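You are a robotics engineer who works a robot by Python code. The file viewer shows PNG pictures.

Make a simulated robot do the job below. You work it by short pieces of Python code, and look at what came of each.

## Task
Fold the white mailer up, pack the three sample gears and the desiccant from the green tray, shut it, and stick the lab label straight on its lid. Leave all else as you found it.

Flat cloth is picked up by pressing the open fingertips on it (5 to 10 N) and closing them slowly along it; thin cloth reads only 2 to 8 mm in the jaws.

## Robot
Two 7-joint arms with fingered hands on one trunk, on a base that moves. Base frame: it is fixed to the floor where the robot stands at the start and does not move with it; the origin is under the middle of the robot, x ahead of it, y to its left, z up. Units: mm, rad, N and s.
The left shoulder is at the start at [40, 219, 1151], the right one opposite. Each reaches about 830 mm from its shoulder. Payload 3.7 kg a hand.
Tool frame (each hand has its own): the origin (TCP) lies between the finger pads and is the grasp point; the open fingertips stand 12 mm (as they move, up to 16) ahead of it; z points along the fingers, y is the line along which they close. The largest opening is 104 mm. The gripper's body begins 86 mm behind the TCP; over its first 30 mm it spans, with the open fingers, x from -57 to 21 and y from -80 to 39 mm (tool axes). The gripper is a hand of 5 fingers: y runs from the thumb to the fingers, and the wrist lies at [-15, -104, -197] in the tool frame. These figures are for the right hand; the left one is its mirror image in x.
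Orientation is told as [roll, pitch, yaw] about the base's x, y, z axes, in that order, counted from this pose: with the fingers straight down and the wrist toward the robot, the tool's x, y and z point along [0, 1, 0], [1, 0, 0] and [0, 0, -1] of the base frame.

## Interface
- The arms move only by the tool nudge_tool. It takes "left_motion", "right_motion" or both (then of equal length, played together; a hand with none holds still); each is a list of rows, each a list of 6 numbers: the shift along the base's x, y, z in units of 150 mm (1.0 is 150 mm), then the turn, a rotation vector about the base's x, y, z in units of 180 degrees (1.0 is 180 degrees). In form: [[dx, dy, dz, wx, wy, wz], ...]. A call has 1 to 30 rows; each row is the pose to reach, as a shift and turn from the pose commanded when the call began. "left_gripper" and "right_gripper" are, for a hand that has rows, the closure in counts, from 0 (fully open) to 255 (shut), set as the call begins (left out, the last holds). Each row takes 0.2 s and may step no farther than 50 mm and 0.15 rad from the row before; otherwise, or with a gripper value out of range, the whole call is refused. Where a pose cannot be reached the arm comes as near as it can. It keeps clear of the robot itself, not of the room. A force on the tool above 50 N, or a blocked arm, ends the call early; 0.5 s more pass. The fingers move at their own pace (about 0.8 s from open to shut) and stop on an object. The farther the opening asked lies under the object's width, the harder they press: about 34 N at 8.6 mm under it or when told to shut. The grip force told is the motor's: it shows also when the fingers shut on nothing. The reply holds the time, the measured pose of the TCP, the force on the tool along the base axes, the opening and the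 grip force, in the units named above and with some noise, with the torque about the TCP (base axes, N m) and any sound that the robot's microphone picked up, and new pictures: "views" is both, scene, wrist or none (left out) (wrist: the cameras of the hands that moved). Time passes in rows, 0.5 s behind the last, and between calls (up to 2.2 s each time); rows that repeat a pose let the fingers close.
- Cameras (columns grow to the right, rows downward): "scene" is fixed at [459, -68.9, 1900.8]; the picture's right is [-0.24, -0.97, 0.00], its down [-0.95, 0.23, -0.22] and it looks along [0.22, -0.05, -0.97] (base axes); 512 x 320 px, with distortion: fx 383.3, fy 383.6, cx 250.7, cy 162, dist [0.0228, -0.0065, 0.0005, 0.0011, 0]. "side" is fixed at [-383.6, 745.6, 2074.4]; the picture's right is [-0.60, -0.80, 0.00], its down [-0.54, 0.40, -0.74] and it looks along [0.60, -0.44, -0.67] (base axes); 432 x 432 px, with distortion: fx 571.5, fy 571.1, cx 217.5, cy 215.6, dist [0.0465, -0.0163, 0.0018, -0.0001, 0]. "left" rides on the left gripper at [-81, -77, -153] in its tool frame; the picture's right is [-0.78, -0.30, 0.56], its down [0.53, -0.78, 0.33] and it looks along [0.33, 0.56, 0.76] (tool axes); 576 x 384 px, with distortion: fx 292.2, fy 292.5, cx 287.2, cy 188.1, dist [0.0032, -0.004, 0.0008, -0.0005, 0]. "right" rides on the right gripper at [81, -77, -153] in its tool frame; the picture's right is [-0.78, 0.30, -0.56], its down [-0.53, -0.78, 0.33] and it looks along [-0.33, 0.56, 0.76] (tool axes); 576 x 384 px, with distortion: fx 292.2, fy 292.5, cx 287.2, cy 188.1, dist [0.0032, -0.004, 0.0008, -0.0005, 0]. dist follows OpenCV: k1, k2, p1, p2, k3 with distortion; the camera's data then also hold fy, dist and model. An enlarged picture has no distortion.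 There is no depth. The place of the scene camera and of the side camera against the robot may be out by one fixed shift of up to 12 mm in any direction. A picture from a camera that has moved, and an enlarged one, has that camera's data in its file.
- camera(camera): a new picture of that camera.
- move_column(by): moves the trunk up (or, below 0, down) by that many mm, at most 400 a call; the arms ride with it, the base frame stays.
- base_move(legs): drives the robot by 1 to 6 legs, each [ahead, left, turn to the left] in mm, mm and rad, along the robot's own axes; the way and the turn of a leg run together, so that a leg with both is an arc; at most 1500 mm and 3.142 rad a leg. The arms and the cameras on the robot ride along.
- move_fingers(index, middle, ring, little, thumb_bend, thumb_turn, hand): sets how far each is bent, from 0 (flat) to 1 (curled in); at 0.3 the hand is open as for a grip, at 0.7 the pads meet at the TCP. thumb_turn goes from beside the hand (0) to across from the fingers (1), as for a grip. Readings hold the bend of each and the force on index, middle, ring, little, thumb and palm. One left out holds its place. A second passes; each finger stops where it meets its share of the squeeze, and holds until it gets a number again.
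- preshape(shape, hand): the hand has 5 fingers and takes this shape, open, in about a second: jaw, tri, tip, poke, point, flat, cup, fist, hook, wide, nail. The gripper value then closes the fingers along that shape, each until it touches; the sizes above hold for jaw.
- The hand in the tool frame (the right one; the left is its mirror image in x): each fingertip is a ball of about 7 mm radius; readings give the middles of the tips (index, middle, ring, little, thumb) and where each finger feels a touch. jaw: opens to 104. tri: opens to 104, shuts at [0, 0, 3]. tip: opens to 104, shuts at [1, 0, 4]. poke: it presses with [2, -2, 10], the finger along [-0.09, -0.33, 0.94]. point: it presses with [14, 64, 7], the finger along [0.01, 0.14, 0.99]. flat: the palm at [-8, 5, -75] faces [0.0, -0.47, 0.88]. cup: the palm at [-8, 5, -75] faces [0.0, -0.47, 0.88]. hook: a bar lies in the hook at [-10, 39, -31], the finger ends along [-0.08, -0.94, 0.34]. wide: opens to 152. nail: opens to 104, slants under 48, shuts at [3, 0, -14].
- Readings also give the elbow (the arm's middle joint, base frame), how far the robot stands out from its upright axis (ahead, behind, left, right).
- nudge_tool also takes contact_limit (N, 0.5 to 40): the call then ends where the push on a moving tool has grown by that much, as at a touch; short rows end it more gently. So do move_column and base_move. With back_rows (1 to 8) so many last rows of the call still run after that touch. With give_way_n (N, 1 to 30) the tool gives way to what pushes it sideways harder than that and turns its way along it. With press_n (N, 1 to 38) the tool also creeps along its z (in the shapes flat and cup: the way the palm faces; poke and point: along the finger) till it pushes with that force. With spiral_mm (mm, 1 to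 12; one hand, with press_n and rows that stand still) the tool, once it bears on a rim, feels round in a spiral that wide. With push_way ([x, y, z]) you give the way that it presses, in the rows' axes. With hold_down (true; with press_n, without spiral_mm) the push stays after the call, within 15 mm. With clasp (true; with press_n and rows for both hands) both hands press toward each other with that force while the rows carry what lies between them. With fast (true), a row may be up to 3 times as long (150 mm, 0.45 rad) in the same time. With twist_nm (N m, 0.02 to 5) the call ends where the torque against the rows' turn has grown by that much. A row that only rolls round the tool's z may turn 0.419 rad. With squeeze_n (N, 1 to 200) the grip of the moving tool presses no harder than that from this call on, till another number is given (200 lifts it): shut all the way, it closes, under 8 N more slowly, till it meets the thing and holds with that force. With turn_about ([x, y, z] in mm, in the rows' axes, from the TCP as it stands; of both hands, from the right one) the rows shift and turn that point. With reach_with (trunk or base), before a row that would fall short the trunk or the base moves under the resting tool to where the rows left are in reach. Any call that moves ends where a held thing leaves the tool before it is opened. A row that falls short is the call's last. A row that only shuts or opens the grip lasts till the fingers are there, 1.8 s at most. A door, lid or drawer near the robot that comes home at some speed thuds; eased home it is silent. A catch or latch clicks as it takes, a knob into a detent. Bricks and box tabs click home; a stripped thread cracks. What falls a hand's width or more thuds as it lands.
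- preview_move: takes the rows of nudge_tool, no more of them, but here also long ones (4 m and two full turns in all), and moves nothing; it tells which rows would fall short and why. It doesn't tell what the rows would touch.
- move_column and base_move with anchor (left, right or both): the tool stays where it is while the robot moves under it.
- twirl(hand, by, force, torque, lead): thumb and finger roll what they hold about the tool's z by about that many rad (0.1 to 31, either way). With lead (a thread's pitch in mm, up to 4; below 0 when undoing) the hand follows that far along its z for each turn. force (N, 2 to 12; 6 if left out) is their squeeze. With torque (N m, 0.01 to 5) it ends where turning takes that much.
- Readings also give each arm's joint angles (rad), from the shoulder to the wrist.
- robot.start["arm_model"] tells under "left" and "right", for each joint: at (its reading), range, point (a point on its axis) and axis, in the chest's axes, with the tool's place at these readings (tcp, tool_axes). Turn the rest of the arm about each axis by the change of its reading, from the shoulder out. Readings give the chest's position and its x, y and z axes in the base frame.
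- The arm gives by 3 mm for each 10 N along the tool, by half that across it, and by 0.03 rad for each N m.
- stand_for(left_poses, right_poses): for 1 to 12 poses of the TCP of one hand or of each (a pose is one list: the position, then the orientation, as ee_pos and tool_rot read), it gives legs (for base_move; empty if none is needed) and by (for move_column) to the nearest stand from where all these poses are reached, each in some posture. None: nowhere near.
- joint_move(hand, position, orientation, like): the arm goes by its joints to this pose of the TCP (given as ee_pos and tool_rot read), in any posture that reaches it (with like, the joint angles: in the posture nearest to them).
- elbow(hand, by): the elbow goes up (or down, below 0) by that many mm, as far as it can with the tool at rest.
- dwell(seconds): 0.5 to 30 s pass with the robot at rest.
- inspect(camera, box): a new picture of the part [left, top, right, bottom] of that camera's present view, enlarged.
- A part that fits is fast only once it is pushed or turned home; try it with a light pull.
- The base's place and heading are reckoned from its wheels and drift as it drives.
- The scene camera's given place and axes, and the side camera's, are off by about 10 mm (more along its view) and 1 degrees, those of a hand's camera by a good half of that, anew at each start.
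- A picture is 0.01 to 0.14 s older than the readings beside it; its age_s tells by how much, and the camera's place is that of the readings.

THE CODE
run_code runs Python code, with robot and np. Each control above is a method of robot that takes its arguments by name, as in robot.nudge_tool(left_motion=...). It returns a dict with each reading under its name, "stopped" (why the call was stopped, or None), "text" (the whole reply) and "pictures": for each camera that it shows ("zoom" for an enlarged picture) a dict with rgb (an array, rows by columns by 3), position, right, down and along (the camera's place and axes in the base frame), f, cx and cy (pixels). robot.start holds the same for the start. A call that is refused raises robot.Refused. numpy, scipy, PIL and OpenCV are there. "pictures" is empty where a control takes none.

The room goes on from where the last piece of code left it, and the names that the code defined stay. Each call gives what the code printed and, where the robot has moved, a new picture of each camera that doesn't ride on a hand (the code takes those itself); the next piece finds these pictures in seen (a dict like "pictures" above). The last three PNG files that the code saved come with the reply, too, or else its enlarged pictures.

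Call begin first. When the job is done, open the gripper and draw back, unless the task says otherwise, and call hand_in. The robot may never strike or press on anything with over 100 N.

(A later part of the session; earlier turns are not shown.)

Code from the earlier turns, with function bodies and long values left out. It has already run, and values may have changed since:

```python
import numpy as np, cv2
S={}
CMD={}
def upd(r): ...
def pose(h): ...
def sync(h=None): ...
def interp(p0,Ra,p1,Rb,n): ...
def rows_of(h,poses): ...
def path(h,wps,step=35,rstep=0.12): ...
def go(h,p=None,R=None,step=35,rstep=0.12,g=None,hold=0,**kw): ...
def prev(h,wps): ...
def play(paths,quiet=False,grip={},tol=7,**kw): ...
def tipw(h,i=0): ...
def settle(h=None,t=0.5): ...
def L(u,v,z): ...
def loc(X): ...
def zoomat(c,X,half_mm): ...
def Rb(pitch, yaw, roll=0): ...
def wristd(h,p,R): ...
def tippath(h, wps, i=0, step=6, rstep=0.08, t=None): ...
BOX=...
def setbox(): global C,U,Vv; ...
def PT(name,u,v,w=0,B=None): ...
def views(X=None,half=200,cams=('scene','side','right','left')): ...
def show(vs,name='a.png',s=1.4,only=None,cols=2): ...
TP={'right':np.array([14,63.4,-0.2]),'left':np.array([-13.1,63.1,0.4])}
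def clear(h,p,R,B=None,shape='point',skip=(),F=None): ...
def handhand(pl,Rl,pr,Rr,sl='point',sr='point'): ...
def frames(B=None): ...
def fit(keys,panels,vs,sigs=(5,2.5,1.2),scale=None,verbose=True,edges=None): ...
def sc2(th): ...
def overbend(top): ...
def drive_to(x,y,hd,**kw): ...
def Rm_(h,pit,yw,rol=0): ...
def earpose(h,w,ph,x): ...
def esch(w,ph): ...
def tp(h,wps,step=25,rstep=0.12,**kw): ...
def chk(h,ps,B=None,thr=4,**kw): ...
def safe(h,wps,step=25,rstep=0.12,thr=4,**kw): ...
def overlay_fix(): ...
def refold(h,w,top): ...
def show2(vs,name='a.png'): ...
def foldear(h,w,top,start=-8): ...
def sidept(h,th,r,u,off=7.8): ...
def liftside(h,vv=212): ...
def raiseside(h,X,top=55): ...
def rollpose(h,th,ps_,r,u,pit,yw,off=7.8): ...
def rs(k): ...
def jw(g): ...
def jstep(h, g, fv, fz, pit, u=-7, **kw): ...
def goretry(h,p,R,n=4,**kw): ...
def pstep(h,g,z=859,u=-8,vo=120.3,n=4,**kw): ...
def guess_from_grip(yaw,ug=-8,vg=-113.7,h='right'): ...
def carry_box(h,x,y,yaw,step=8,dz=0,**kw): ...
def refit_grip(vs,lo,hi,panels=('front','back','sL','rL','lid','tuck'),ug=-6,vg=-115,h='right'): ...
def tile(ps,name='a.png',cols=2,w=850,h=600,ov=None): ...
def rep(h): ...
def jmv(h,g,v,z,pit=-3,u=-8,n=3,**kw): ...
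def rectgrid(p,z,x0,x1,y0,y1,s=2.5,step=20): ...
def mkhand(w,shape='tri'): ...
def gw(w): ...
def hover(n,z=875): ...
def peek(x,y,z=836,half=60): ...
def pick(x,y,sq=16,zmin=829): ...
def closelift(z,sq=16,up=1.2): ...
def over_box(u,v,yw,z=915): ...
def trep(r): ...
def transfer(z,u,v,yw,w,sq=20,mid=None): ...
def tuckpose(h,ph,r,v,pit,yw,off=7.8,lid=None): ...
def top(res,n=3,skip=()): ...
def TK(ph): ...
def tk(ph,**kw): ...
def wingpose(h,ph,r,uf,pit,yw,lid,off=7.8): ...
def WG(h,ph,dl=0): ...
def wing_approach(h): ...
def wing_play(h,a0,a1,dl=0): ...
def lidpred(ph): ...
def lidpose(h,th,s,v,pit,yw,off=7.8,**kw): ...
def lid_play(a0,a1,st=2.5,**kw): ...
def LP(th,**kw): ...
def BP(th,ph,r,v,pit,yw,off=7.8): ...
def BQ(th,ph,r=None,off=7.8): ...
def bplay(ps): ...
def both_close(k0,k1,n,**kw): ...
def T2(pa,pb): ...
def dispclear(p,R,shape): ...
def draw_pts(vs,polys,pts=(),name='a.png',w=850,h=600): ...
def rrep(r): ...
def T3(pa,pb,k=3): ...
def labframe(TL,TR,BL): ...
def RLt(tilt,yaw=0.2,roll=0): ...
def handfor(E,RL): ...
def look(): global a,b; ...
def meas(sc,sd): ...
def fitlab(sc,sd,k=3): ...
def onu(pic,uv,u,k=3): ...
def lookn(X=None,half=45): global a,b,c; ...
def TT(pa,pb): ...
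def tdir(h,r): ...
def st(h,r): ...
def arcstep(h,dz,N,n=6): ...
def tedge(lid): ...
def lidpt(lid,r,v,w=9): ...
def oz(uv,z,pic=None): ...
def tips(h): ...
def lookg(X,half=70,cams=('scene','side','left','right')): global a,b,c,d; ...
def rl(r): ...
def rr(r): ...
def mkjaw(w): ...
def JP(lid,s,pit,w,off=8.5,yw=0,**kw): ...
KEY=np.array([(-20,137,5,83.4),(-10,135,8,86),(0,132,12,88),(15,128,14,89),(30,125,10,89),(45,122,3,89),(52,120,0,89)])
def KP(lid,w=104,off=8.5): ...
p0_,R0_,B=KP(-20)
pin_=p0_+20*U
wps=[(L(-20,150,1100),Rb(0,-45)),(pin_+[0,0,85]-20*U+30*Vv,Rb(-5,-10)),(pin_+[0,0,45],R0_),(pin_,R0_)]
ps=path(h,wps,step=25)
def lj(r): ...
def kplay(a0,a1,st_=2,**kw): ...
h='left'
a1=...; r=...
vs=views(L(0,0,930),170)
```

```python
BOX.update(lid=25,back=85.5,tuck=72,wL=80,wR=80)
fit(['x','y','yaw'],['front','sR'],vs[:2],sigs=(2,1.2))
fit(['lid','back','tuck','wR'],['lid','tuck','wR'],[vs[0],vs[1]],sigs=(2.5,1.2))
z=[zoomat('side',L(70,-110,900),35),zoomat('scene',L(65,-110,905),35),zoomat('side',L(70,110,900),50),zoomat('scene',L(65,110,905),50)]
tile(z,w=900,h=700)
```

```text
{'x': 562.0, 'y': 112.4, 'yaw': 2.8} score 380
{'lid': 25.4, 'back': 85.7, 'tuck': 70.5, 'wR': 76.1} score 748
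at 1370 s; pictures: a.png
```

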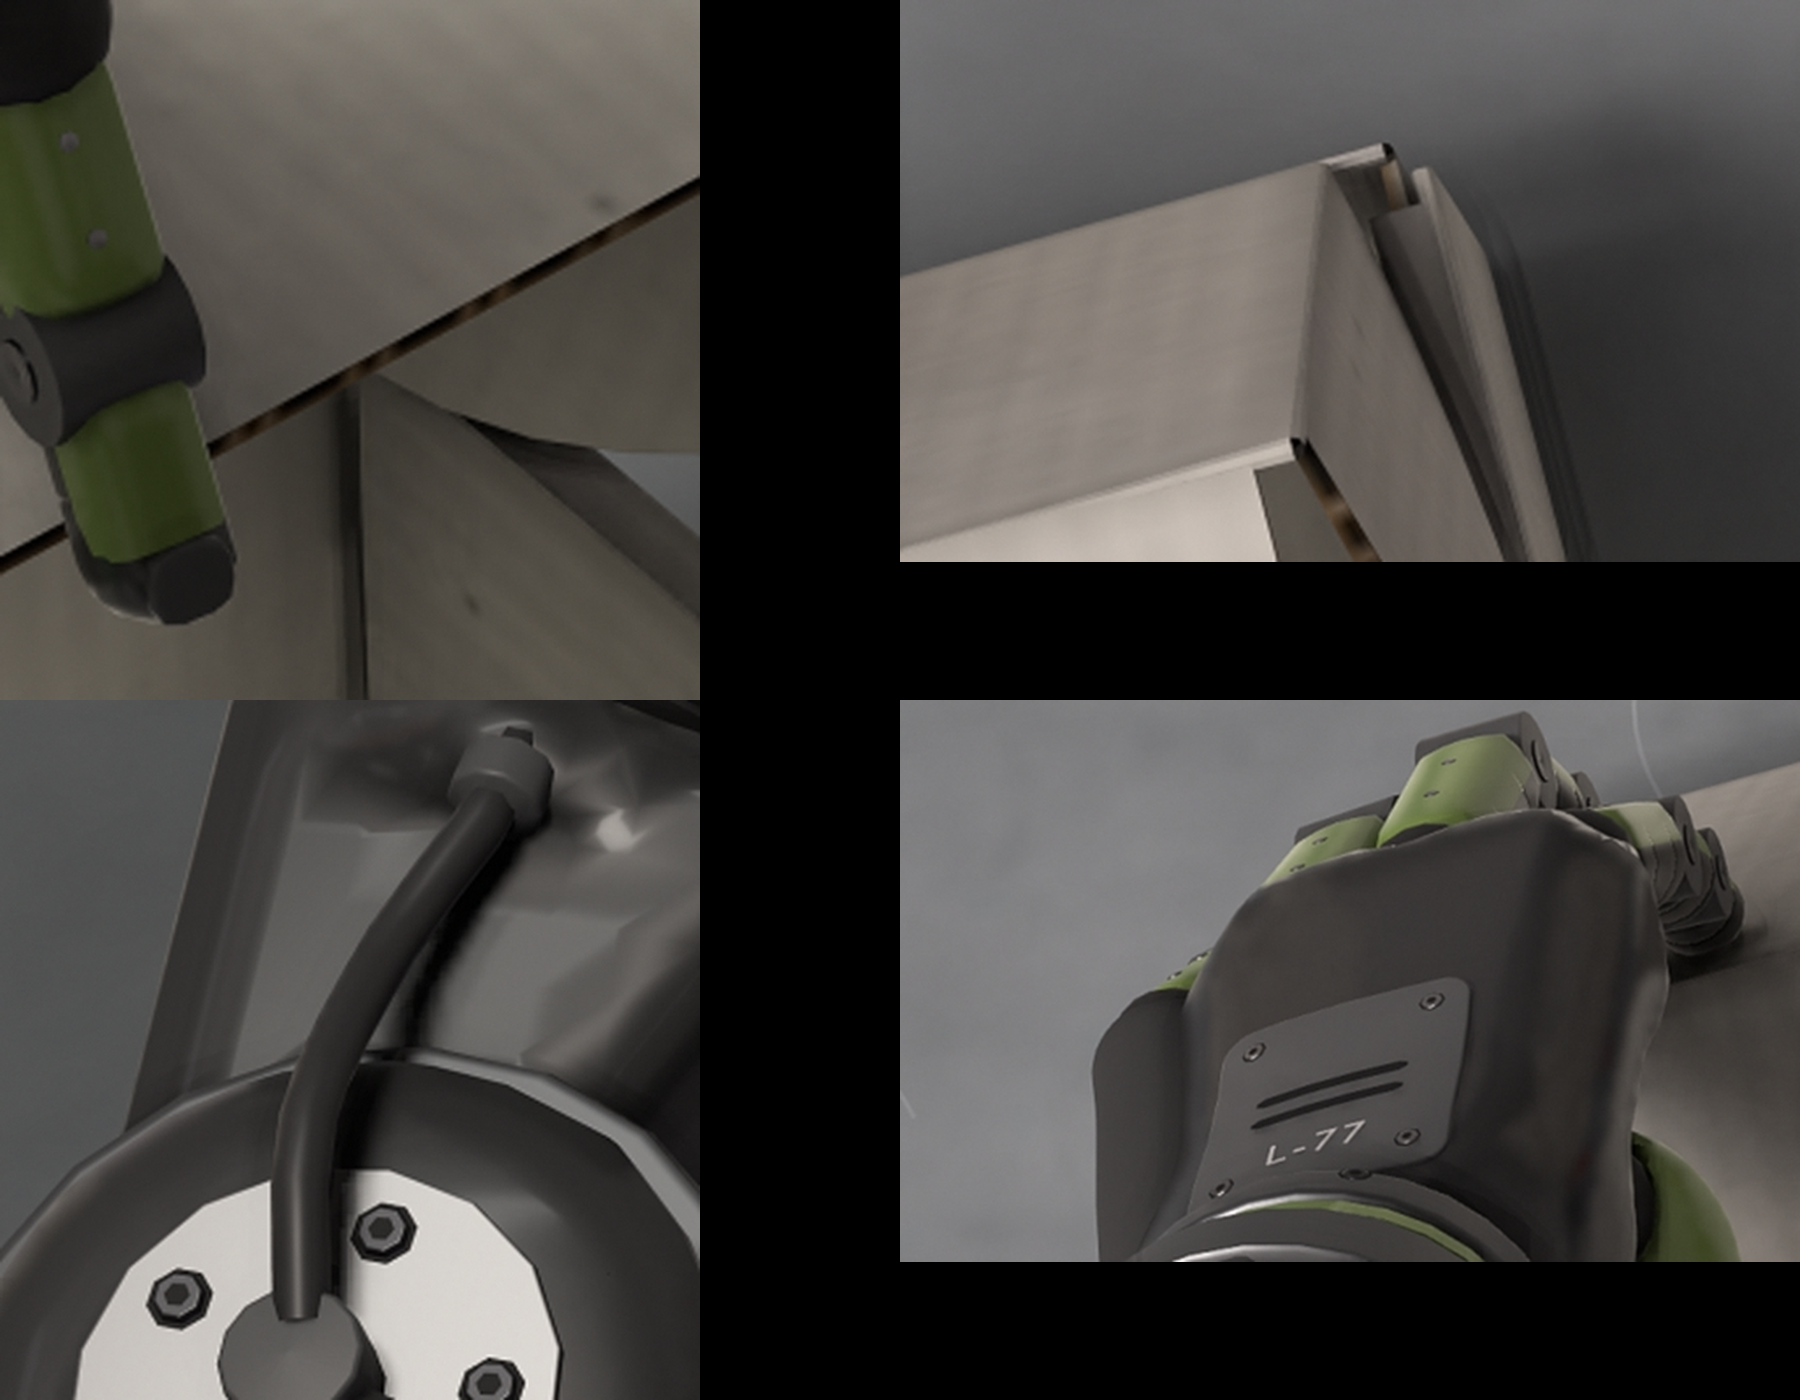

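```python
h='left'; BOX.update(x=560.63,y=110.2,yaw=2.7); setbox(); sync(h)
r=kplay(17,-14,st_=2.5)
p,R=CMD[h]; go(h,p+12*U+[0,0,10],R,step=6,quiet=True); go(h,p+5*U+[0,0,60],Rb(0,0),step=15,quiet=True)
ps=path(h,[(p-30*U+40*Vv+[0,0,95],Rb(-8,-12)),(L(-30,160,1110),Rb(-5,-45)),(L(-80,230,1020),Rb(-15,-55))],step=25)
BOX.update(lid=0,back=85,wR=81); chk(h,ps,shape=mkjaw(104),thr=4)
r=play({h:ps},quiet=True); upd(robot.preshape(shape='point',hand=h)); settle(h,1.0); rr(r)
vs=views(L(30,0,930),180,cams=('scene','side')); fit(['lid','back'],['lid','tuck'],vs); fit(['lid','tuck','wL','wR','back'],['lid','tuck','wL','wR'],vs,sigs=(2.5,1.2)); show(vs,s=2)
```

```text
None F [0.3 0.4 0.2] [0.0, 0.0, 0.1, 0.1, 0.2, 0.0] w 102.8 idx [ 136.5   24.2 1024.9] th [  19.9   30.8 1040.4] | right 7.6 
 path check left clear
None 0.0 9.5 [4.3, 3.6, 0.1, 0.1, 7.8, 0.0] [[7.9, 2.1, 3.0], [-9.0, 0.5, 2.6], None, None, [-0.4, 0.3, 3.4]] [[8.4, 5.7, 4.1], [-9.4, 5.7, 3.2], [1.0, -3.8, 1.6]] [0.7, 0.7, 1.0, 1.0, 0.72, 1.0]
{'lid': 12.1, 'back': 74.9} score 1198
{'lid': -4.0, 'tuck': 76.8, 'wL': 80.1, 'wR': 77.6, 'back': 85.5} score 1896
at 1382 s; pictures: scene, side
```

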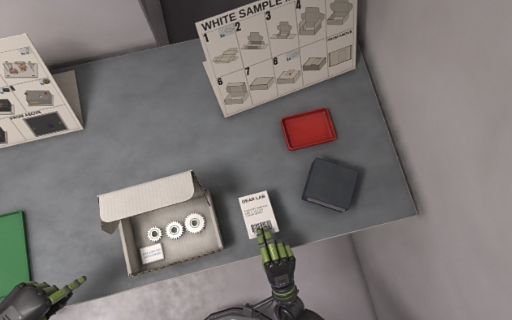

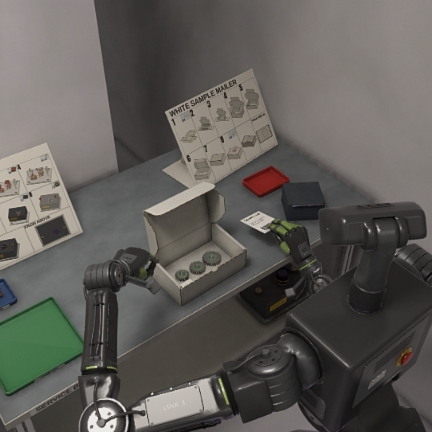

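```python
h='left'
def WP(n,ph,r,uf,pit,yw,rol=0,off=8.5,dl=0):
    sg=1 if n=='L' else -1
    B=dict(BOX,**{'w'+n:ph,'lid':BOX['lid']+dl+np.interp(ph,[78,95,128],[1,-1,-7])}); X=PT('w'+n,uf,sg*(107+r),-off,B); R=Rb(pit,yw,rol); return X-R@TP[h],R,B
for n,yws in (('L',(-80,-65,-50,-35,-20)),('R',(-30,-15,0,15,30,45))):
    for ph in (78,100,126):
        best=[]
        for pit in (-75,-60,-45,-30,-15):
            for yw in yws:
                p,R,B=WP(n,ph,56,240,pit,yw); wd=wristd(h,p,R)
                if wd>590: continue
                c_=clear(h,p,R,B); m=min(x for k,x in c_.items() if k[0] not in('idx3','idx2')); m2=min(x for k,x in c_.items() if k[0]=='idx2')
                best.append((round(min(m,m2+8)),pit,yw,round(wd),handhand(p,R,*pose('right'),sr='r0')[0]))
        print(n,ph,loc(p+R@TP[h]).round(0),sorted(best)[::-1][:7])
```

```text
L 78 [ 42. 127. 989.] [(20, -45, -80, 587, 350), (20, -60, -65, 541, 350), (19, -45, -65, 521, 350), (18, -30, -80, 575, 350), (17, -30, -65, 512, 350), (17, -60, -50, 479, 350), (16, -15, -80, 571, 350)]
L 100 [ 44. 106. 992.] [(22, -45, -80, 582, 331), (22, -60, -65, 535, 331), (21, -45, -65, 516, 331), (21, -60, -50, 475, 331), (20, -30, -80, 571, 331), (20, -45, -50, 451, 331), (19, -30, -65, 508, 331)]
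L 126 [ 57.  81. 993.] [(23, -60, -50, 483, 313), (22, -45, -50, 460, 313), (22, -45, -65, 523, 313), (22, -60, -35, 432, 265), (22, -60, -65, 543, 313), (21, -30, -50, 456, 313), (21, -45, -35, 406, 290)]
R 78 [  42. -127.  989.] [(12, -45, 30, 577, 10), (11, -30, 30, 569, 46), (9, -15, 30, 572, 67), (9, -30, 15, 510, 60), (9, -45, 15, 516, 22), (9, -60, 15, 536, -25), (9, -75, 15, 570, -17)]
R 100 [  44. -106.  992.] [(17, -45, 30, 561, 20), (17, -60, 30, 579, -22), (16, -30, 30, 553, 62), (14, -15, 30, 556, 81), (14, -45, 15, 500, 23), (14, -60, 15, 521, -32), (13, -30, 15, 495, 79)]
R 126 [ 57. -81. 993.] [(21, -45, 30, 550, 25), (21, -60, 30, 569, -19), (20, -30, 30, 543, 78), (19, -45, 15, 491, 24), (19, -60, 15, 512, -25), (18, -15, 30, 548, 105), (18, -30, 15, 486, 80)]
at 1382 s; pictures: none, as the robot has not moved
```

```python
h='left'
def wplay(n,a0,a1,pit,yw,**kw):
    q=[WP(n,a_,56,240,pit,yw,**kw)[:2] for a_ in np.linspace(a0,a1,int(abs(a1-a0)/4)+1)]
    r=play({h:interp(*CMD[h],*q[0],3)+q[1:]},tol=10,quiet=True); st(h,r); return r
p,R,B=WP('L',78,56,240,-40,-60,off=24); X0=p+R@TP[h]
safe(h,[(X0+30*Vv-20*U,R),(X0,R)],step=20,thr=5)
wplay('L',78,104,-40,-60); wplay('L',108,127,-40,-60); upd(robot.dwell(seconds=1))
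old=dict(BOX); BOX.update(wL=124,lid=-9)
vs=views(L(50,60,960),150,cams=('scene','side')); fit(['lid','wL'],['lid','tuck','wL'],vs,sigs=(3,2,1.2)); show(vs,'a.png',s=2); BOX.update(old)
wplay('L',124,70,-40,-60)
tp(h,[(X0+30*Vv-30*U,R),(L(-70,200,1000),R)],step=20); upd(robot.dwell(seconds=0.5))
BOX.update(wL=86,lid=-5)
vs=views(L(30,0,930),180,cams=('scene','side')); fit(['lid','tuck','wL','wR'],['lid','tuck','wL','wR'],vs,sigs=(3,2,1.2)); show(vs,'b.png',s=2)
```

```text
path check left clear
left - tip [ 45.6  99.3 997.8] F [-1.   1.2 -0.6] ff 0.8 touch [-0.1 -8.7 -1. ] 
left - tip [ 56.   79.9 991.6] F [-0.8  2.5  0.7] ff 1.8 touch [ 7.8 -5.3  0.8] 
{'lid': -9.5, 'wL': 128.5} score 1469
left - tip [ 44.5 136.3 987.4] F [-0.1  0.2  0.6] ff 0.0 touch None 
{'lid': -4.0, 'tuck': 76.8, 'wL': 93.2, 'wR': 75.4} score 1805
at 1396 s; pictures: scene, side
```

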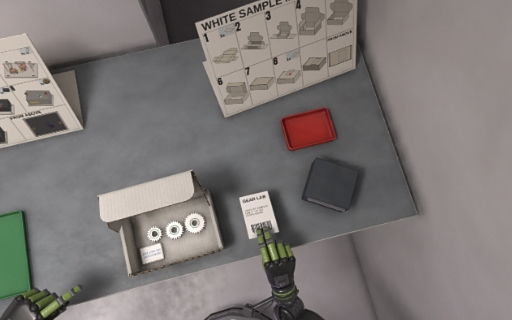

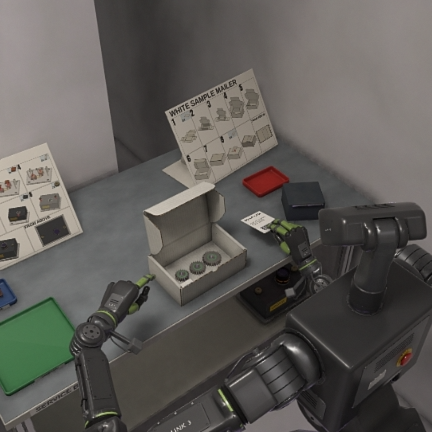

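```python
h='left'
p,R,B=WP('R',76,56,240,-25,20,off=24); X0=p+R@TP[h]; print(loc(X0))
wps=[(L(-70,80,1010),Rb(-30,-30)),(L(-55,-60,1010),Rb(-25,10)),(X0-45*U+[0,0,10],R),(X0,R)]
ps=tippath(h,wps,step=20,t=TP[h]); print([int(wristd(h,*x)) for x in ps]); print(min(handhand(*x,*pose('right'),sr='r0') for x in ps)); chk(h,ps,thr=5)
r=robot.preview_move(left_motion=rows_of(h,ps[:30])); print(r['text'][:300])
```

```text
[  46.92 -143.83  988.59]
[391, 364, 338, 314, 292, 275, 262, 255, 254, 258, 268, 283, 303, 326, 352, 380, 402, 425, 448, 471, 494, 517, 526, 536, 545]
(44, 'th1', 'idx1')
 path check left clear
every row is in reach
left fingertips at the last pose, as now bent (base frame): [[613.0, -33.0, 989.0], [524.0, -44.0, 1012.0], [513.0, -32.0, 1015.0], [507.0, -21.0, 1019.0], [578.0, -51.0, 1000.0]]
at 1396 s; pictures: scene, side
```

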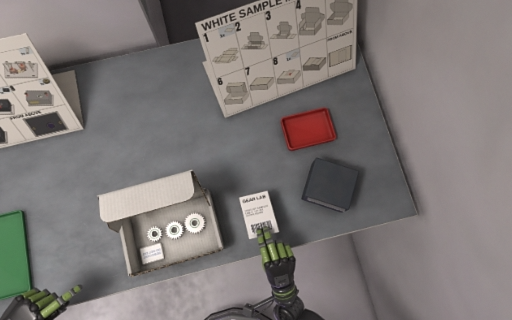

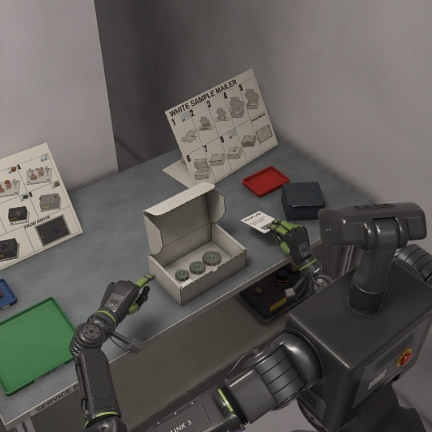

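```python
p_,R_=CMD['right']; r=go('right',p_-20*Vv,R_,step=6,quiet=True); rr(r)
h='left'; r=play({h:ps},quiet=True); st(h,r)
wplay('R',76,100,-25,20); wplay('R',104,119,-25,20); upd(robot.dwell(seconds=1))
old=dict(BOX); BOX.update(wR=118,lid=-8)
vs=views(L(50,-60,960),150,cams=('scene','side','left')); fit(['lid','wR'],['lid','tuck','wR'],vs[:2],sigs=(3,2,1.2)); show(vs,'a.png',s=1.5); BOX.update(old)
wplay('R',116,68,-25,20)
tp(h,[(X0-45*U+[0,0,10],R),(L(-55,-60,1010),Rb(-25,10)),(L(-60,80,1020),Rb(-25,-30)),(L(-40,190,1030),Rb(-20,-55))],step=20); upd(robot.dwell(seconds=0.5))
BOX.update(wR=85,lid=-5)
vs=views(L(30,0,930),180,cams=('scene','side')); fit(['lid','tuck','wL','wR'],['lid','tuck','wL','wR'],vs,sigs=(3,2,1.2)); rr(r)
tile([zoomat('scene',L(50,108,960),70),zoomat('scene',L(50,-108,960),70),vs[0],vs[1]],'b.png',w=900,h=650)
```

```text
None 0.1 9.7 [4.8, 4.1, 0.1, 0.0, 8.7, 0.0] [[8.4, 1.3, 3.1], [-7.2, 0.5, 2.1], None, None, [1.1, 1.2, 2.4]] [[7.4, 6.9, 4.3], [-9.3, 6.4, 3.0], [0.1, -2.9, 3.1]] [0.7, 0.71, 1.0, 1.0, 0.72, 1.0]
left - tip [  45.9 -145.   987.7] F [-0.4  0.1 -1.1] ff 0.0 touch None 
left - tip [  44.4 -107.4  993. ] F [-0.4 -1.3 -0.3] ff 0.8 touch [ 5.   5.2 -2. ] 
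left - tip [ 52.4 -89.1 992.5] F [ 0.6 -1.7 -0.3] ff 1.6 touch [ 5.   6.1 -2.6] 
{'lid': -5.8, 'wR': 117.5} score 1416
left - tip [  47.1 -137.8  987. ] F [-0.3  0.  -1.1] ff 0.0 touch None 
{'lid': -3.5, 'tuck': 76.9, 'wL': 93.1, 'wR': 84.5} score 1860
None 0.3 9.1 [4.0, 3.7, 0.0, 0.0, 7.7, 0.1] [[8.9, 1.1, 3.6], [-9.8, 0.9, 2.8], None, None, [0.1, 1.1, 3.1]] [[7.4, 6.9, 4.3], [-8.1, 6.0, 4.2], [0.8, -3.8, 0.9]] [0.7, 0.7, 1.0, 1.0, 0.73, 1.0]
at 1418 s; pictures: scene, side, a.png, b.png
```

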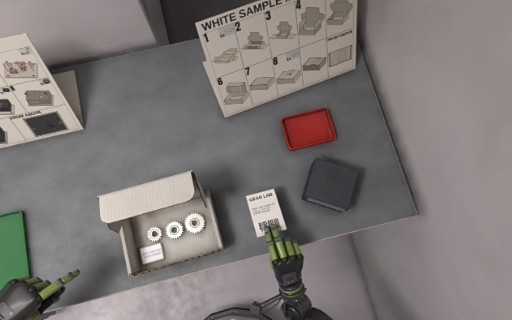

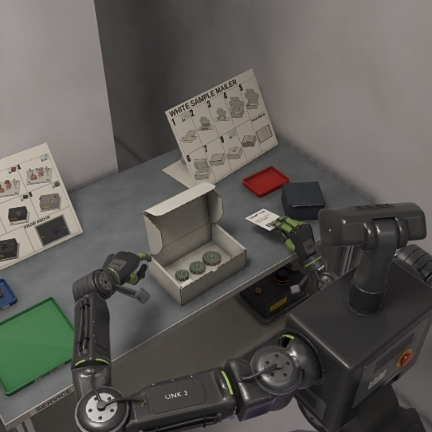

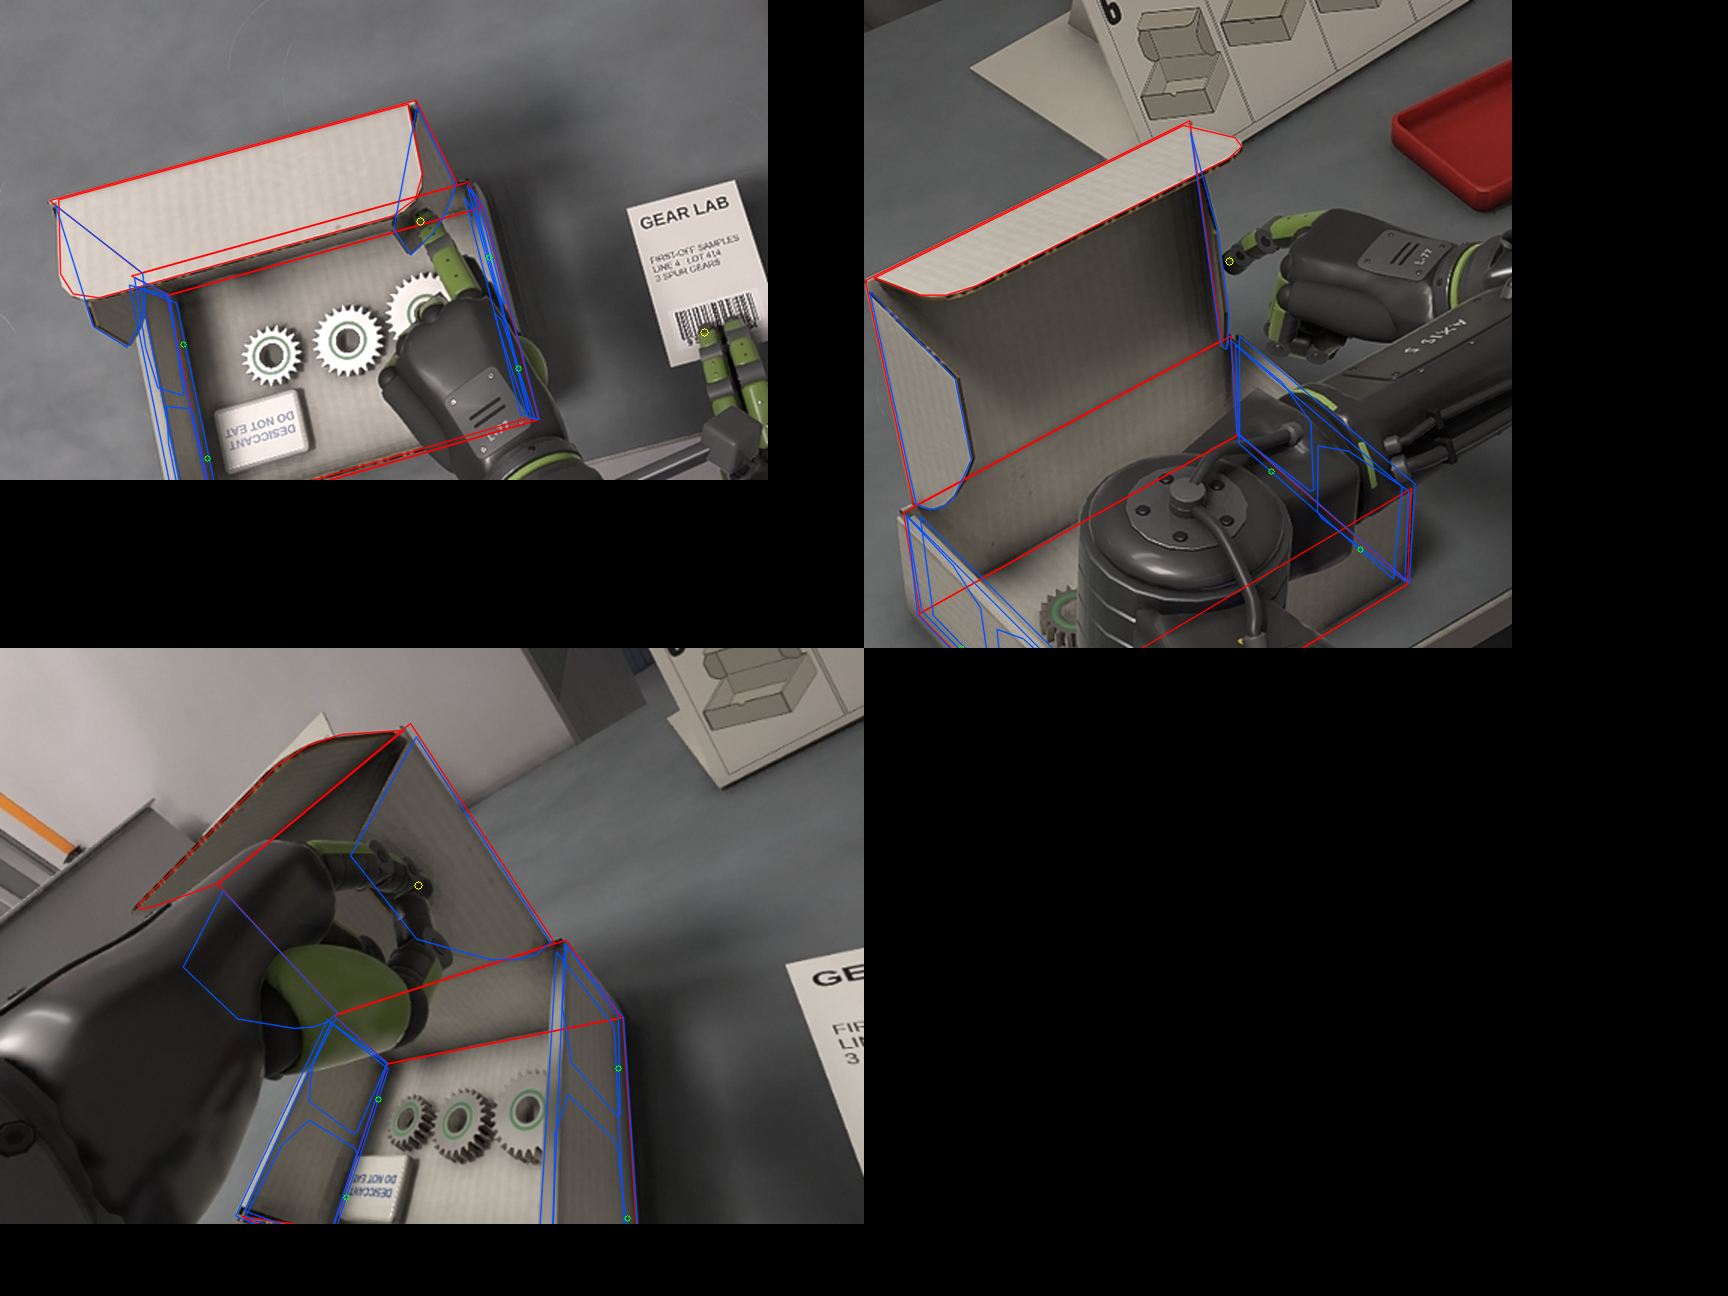

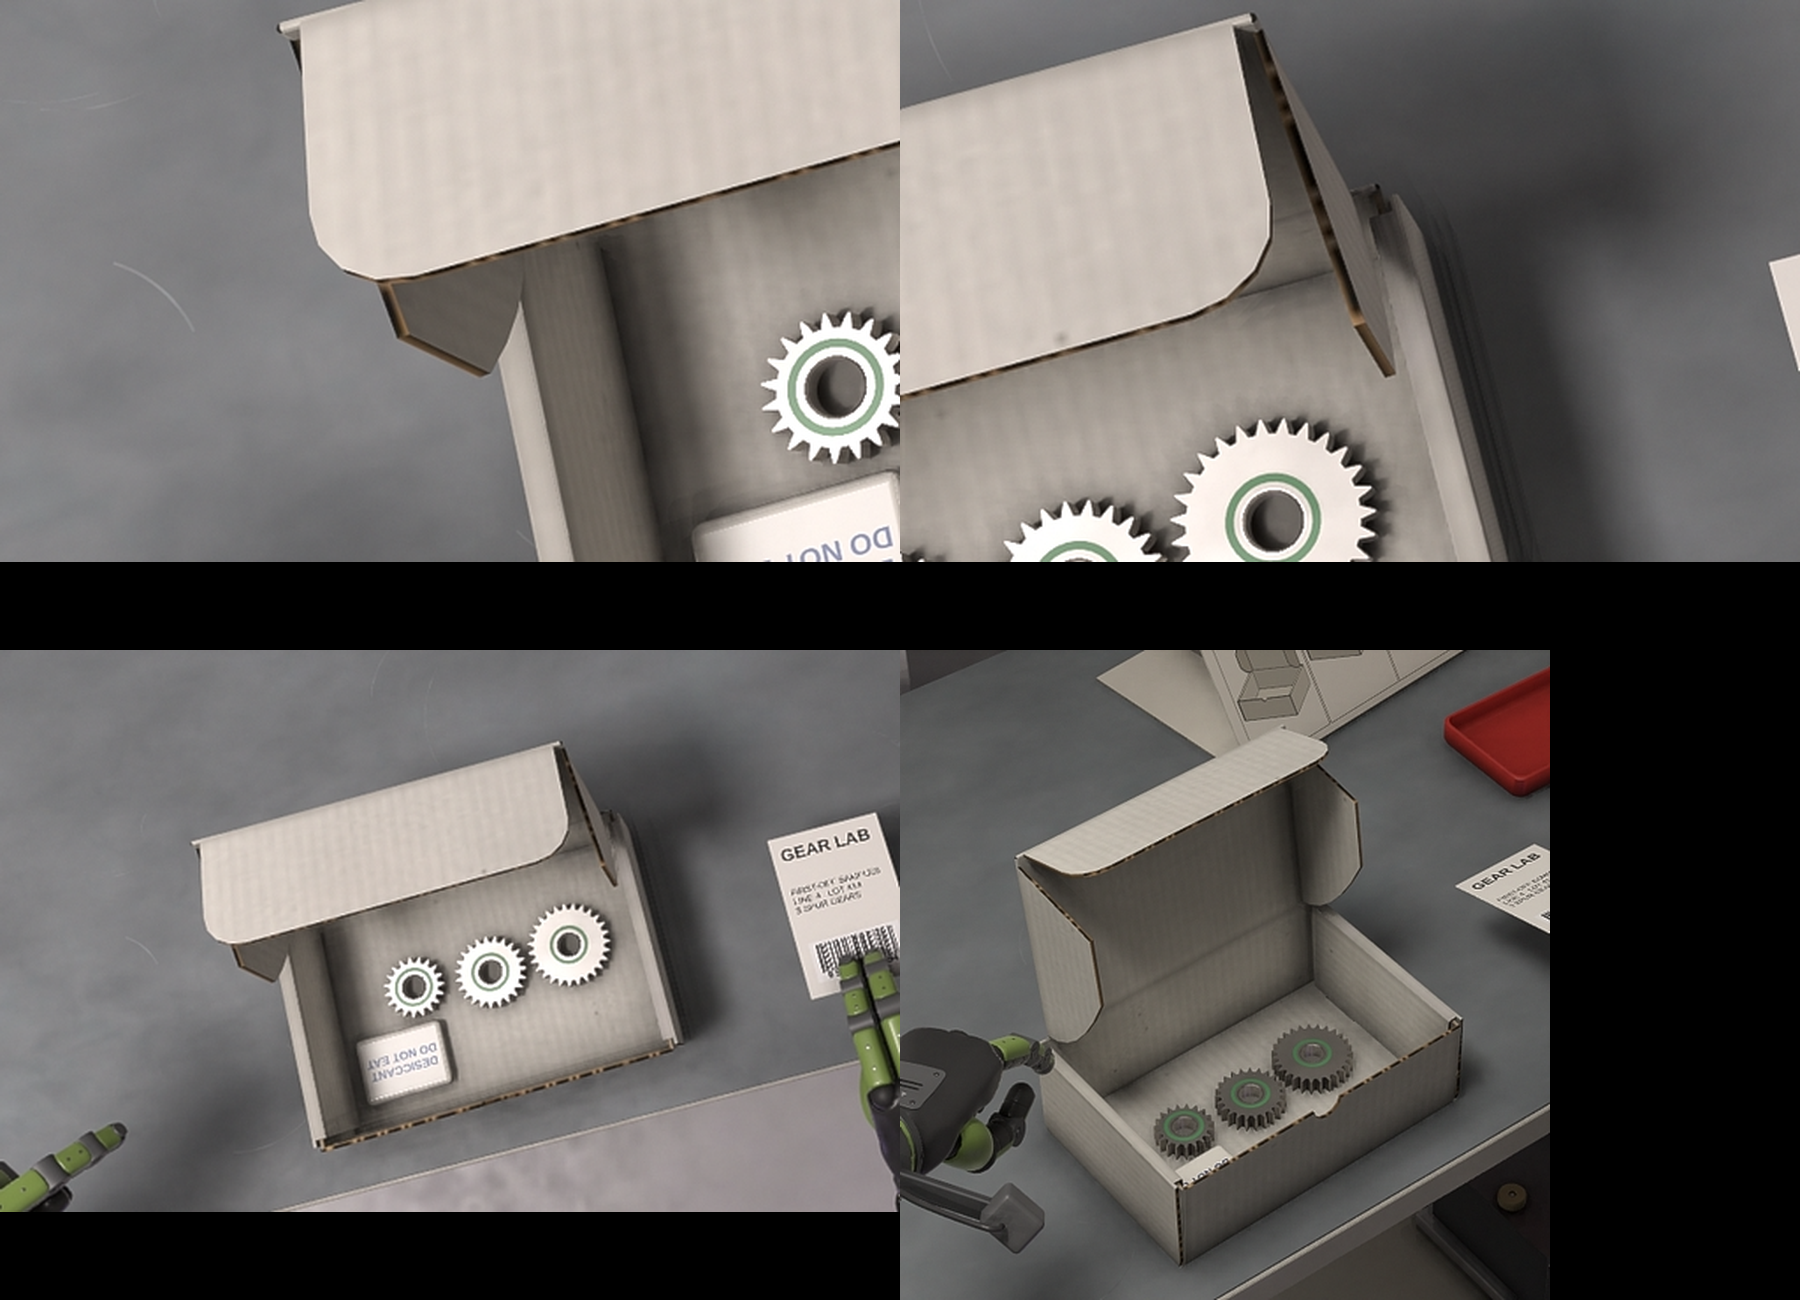

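```python
h='left'
tp(h,[(L(-50,200,1080),Rb(-15,-50))],step=20)
upd(robot.preshape(shape='jaw',hand=h)); settle(h)
KEY=np.array([(-20,137,5,85.5),(-10,135,8,85.5),(0,132,12,85.5),(15,128,14,86),(30,125,10,86.5),(45,122,3,87),(55,120,0,87)])
p0_,R0_,B=KP(-4); pin_=p0_+18*U
wps=[(L(-20,150,1110),Rb(0,-45)),(pin_+[0,0,80]-20*U+30*Vv,Rb(0,-10)),(pin_+[0,0,40],R0_),(pin_,R0_)]
ps=path(h,wps,step=25); bad=chk(h,ps,shape=mkjaw(104),thr=3); print(max(int(wristd(h,*x)) for x in ps))
if not bad:
    r=play({h:ps},quiet=True,grip={h:0},squeeze_n=20)
    for a0,a1 in ((-4,16),(17,26),(27,36),(37,46),(47,52)):
        r=kplay(a0,a1,st_=1.5,contact_limit=3)
        if r['stopped'] or max(S['left_finger forces'])>4: break
    BOX.update(lid=a1+3,back=86,wL=91,wR=86)
    vs=views(L(0,0,930),170,cams=('scene','side','left')); fit(['lid','tuck'],['lid','tuck','wR'],vs[:2]); show(vs)
```

```text
path check left clear
586
None F [ 0.2 -0.3  0.1] [0.2, 0.5, 0.1, 0.0, 0.0, 0.1] w 101.2 idx [  65.5   26.6 1027.2] th [ -50.    31.8 1056.2] | right 7.4 
None F [ 1.1 -0.6  1.5] [0.1, 0.7, 0.1, 0.0, 0.0, 0.1] w 101.2 idx [  43.6   25.9 1020.8] th [ -73.3   31.  1043.9] | right 7.5 
None F [0.8 1.1 0.3] [0.0, 1.3, 0.0, 0.0, 0.0, 0.0] w 101.0 idx [  23.4   24.9 1008.6] th [ -94.8   30.3 1023.8] | right 7.7 
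None F [1.7 0.  1.1] [0.0, 1.3, 0.0, 0.0, 0.0, 0.1] w 100.4 idx [  6.1  25.6 993.8] th [-112.9   31.4  999.7] | right 7.9 
None F [ 1.  -0.3  1.1] [0.0, 1.3, 0.1, 0.0, 0.0, 0.0] w 101.3 idx [ -3.1  25.  986.2] th [-122.2   30.9  988.7] | right 7.9 
{'lid': 53.2, 'tuck': 74.7} score 621
at 1438 s; pictures: scene, side, a.png
```

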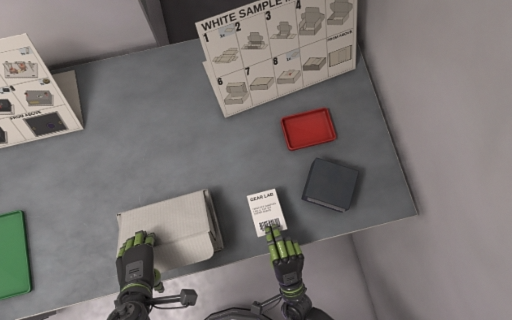

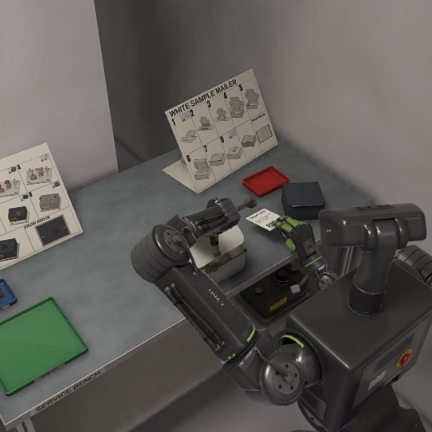

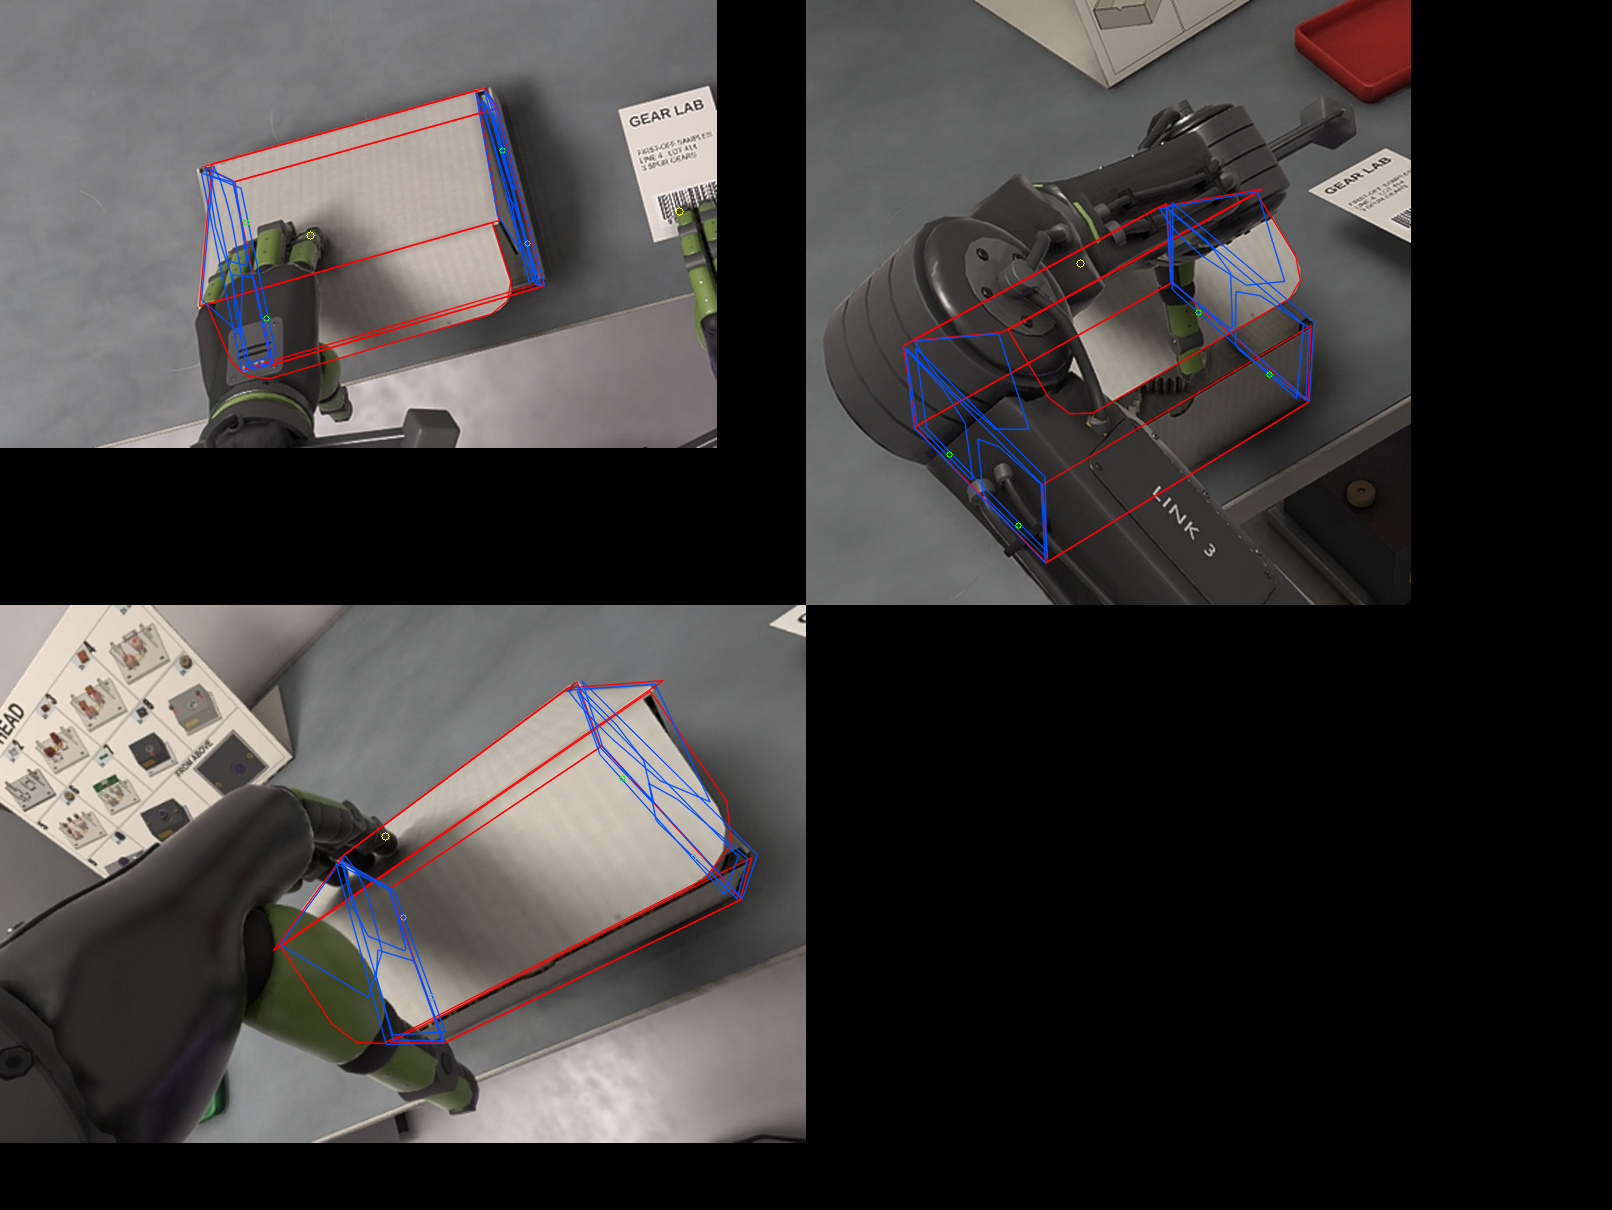

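```python
import inspect as I, linecache
import re
hits=[]
for n in range(1,400):
    ls=linecache.getlines('code%d'%n)
    if ls and any('JP(' in l for l in ls): hits.append(n)
print(hits)
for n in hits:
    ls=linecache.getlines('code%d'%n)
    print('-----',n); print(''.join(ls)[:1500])
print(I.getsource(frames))
look()
```

```text
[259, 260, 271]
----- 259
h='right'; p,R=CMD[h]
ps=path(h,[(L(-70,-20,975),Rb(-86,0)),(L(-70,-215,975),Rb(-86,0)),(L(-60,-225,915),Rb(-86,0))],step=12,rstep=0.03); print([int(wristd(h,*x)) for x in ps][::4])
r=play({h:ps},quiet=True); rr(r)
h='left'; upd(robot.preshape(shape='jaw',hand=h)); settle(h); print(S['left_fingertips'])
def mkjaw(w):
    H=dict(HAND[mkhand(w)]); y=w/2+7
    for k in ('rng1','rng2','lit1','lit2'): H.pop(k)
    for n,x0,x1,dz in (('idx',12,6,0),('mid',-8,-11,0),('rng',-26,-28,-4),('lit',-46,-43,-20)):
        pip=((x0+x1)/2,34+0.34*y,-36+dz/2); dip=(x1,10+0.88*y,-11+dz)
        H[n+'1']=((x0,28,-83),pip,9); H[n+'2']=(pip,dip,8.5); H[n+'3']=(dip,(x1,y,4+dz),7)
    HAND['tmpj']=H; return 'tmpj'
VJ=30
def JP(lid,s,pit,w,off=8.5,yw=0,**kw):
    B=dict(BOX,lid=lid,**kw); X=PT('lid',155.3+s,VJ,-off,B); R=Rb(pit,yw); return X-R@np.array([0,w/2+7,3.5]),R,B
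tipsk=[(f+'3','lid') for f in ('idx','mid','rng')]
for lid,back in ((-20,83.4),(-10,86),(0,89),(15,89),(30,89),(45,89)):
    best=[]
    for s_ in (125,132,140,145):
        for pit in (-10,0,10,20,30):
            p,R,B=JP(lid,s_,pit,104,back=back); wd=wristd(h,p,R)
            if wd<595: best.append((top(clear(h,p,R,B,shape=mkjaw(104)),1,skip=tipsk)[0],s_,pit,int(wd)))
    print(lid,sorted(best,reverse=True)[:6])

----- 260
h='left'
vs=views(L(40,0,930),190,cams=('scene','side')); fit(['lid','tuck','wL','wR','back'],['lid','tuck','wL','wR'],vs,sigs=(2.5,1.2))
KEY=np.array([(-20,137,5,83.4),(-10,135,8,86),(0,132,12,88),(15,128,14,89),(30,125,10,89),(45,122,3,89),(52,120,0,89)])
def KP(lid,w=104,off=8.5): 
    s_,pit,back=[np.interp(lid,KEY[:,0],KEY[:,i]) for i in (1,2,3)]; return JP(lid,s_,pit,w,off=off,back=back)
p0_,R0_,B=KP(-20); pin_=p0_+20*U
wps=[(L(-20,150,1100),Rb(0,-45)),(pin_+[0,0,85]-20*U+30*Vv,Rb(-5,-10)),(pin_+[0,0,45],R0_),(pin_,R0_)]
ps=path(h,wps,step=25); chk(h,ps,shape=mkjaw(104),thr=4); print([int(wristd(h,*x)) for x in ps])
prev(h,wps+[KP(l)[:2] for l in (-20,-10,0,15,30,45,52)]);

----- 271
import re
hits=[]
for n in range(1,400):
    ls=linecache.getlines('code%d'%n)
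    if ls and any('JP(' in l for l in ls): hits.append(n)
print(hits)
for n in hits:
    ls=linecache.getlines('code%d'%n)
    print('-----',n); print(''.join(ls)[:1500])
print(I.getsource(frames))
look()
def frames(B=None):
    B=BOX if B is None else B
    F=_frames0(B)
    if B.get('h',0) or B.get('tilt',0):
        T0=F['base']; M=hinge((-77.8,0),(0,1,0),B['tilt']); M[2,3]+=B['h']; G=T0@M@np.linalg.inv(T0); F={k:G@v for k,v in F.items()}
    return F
at 1438 s; pictures: a.png, b.png
```

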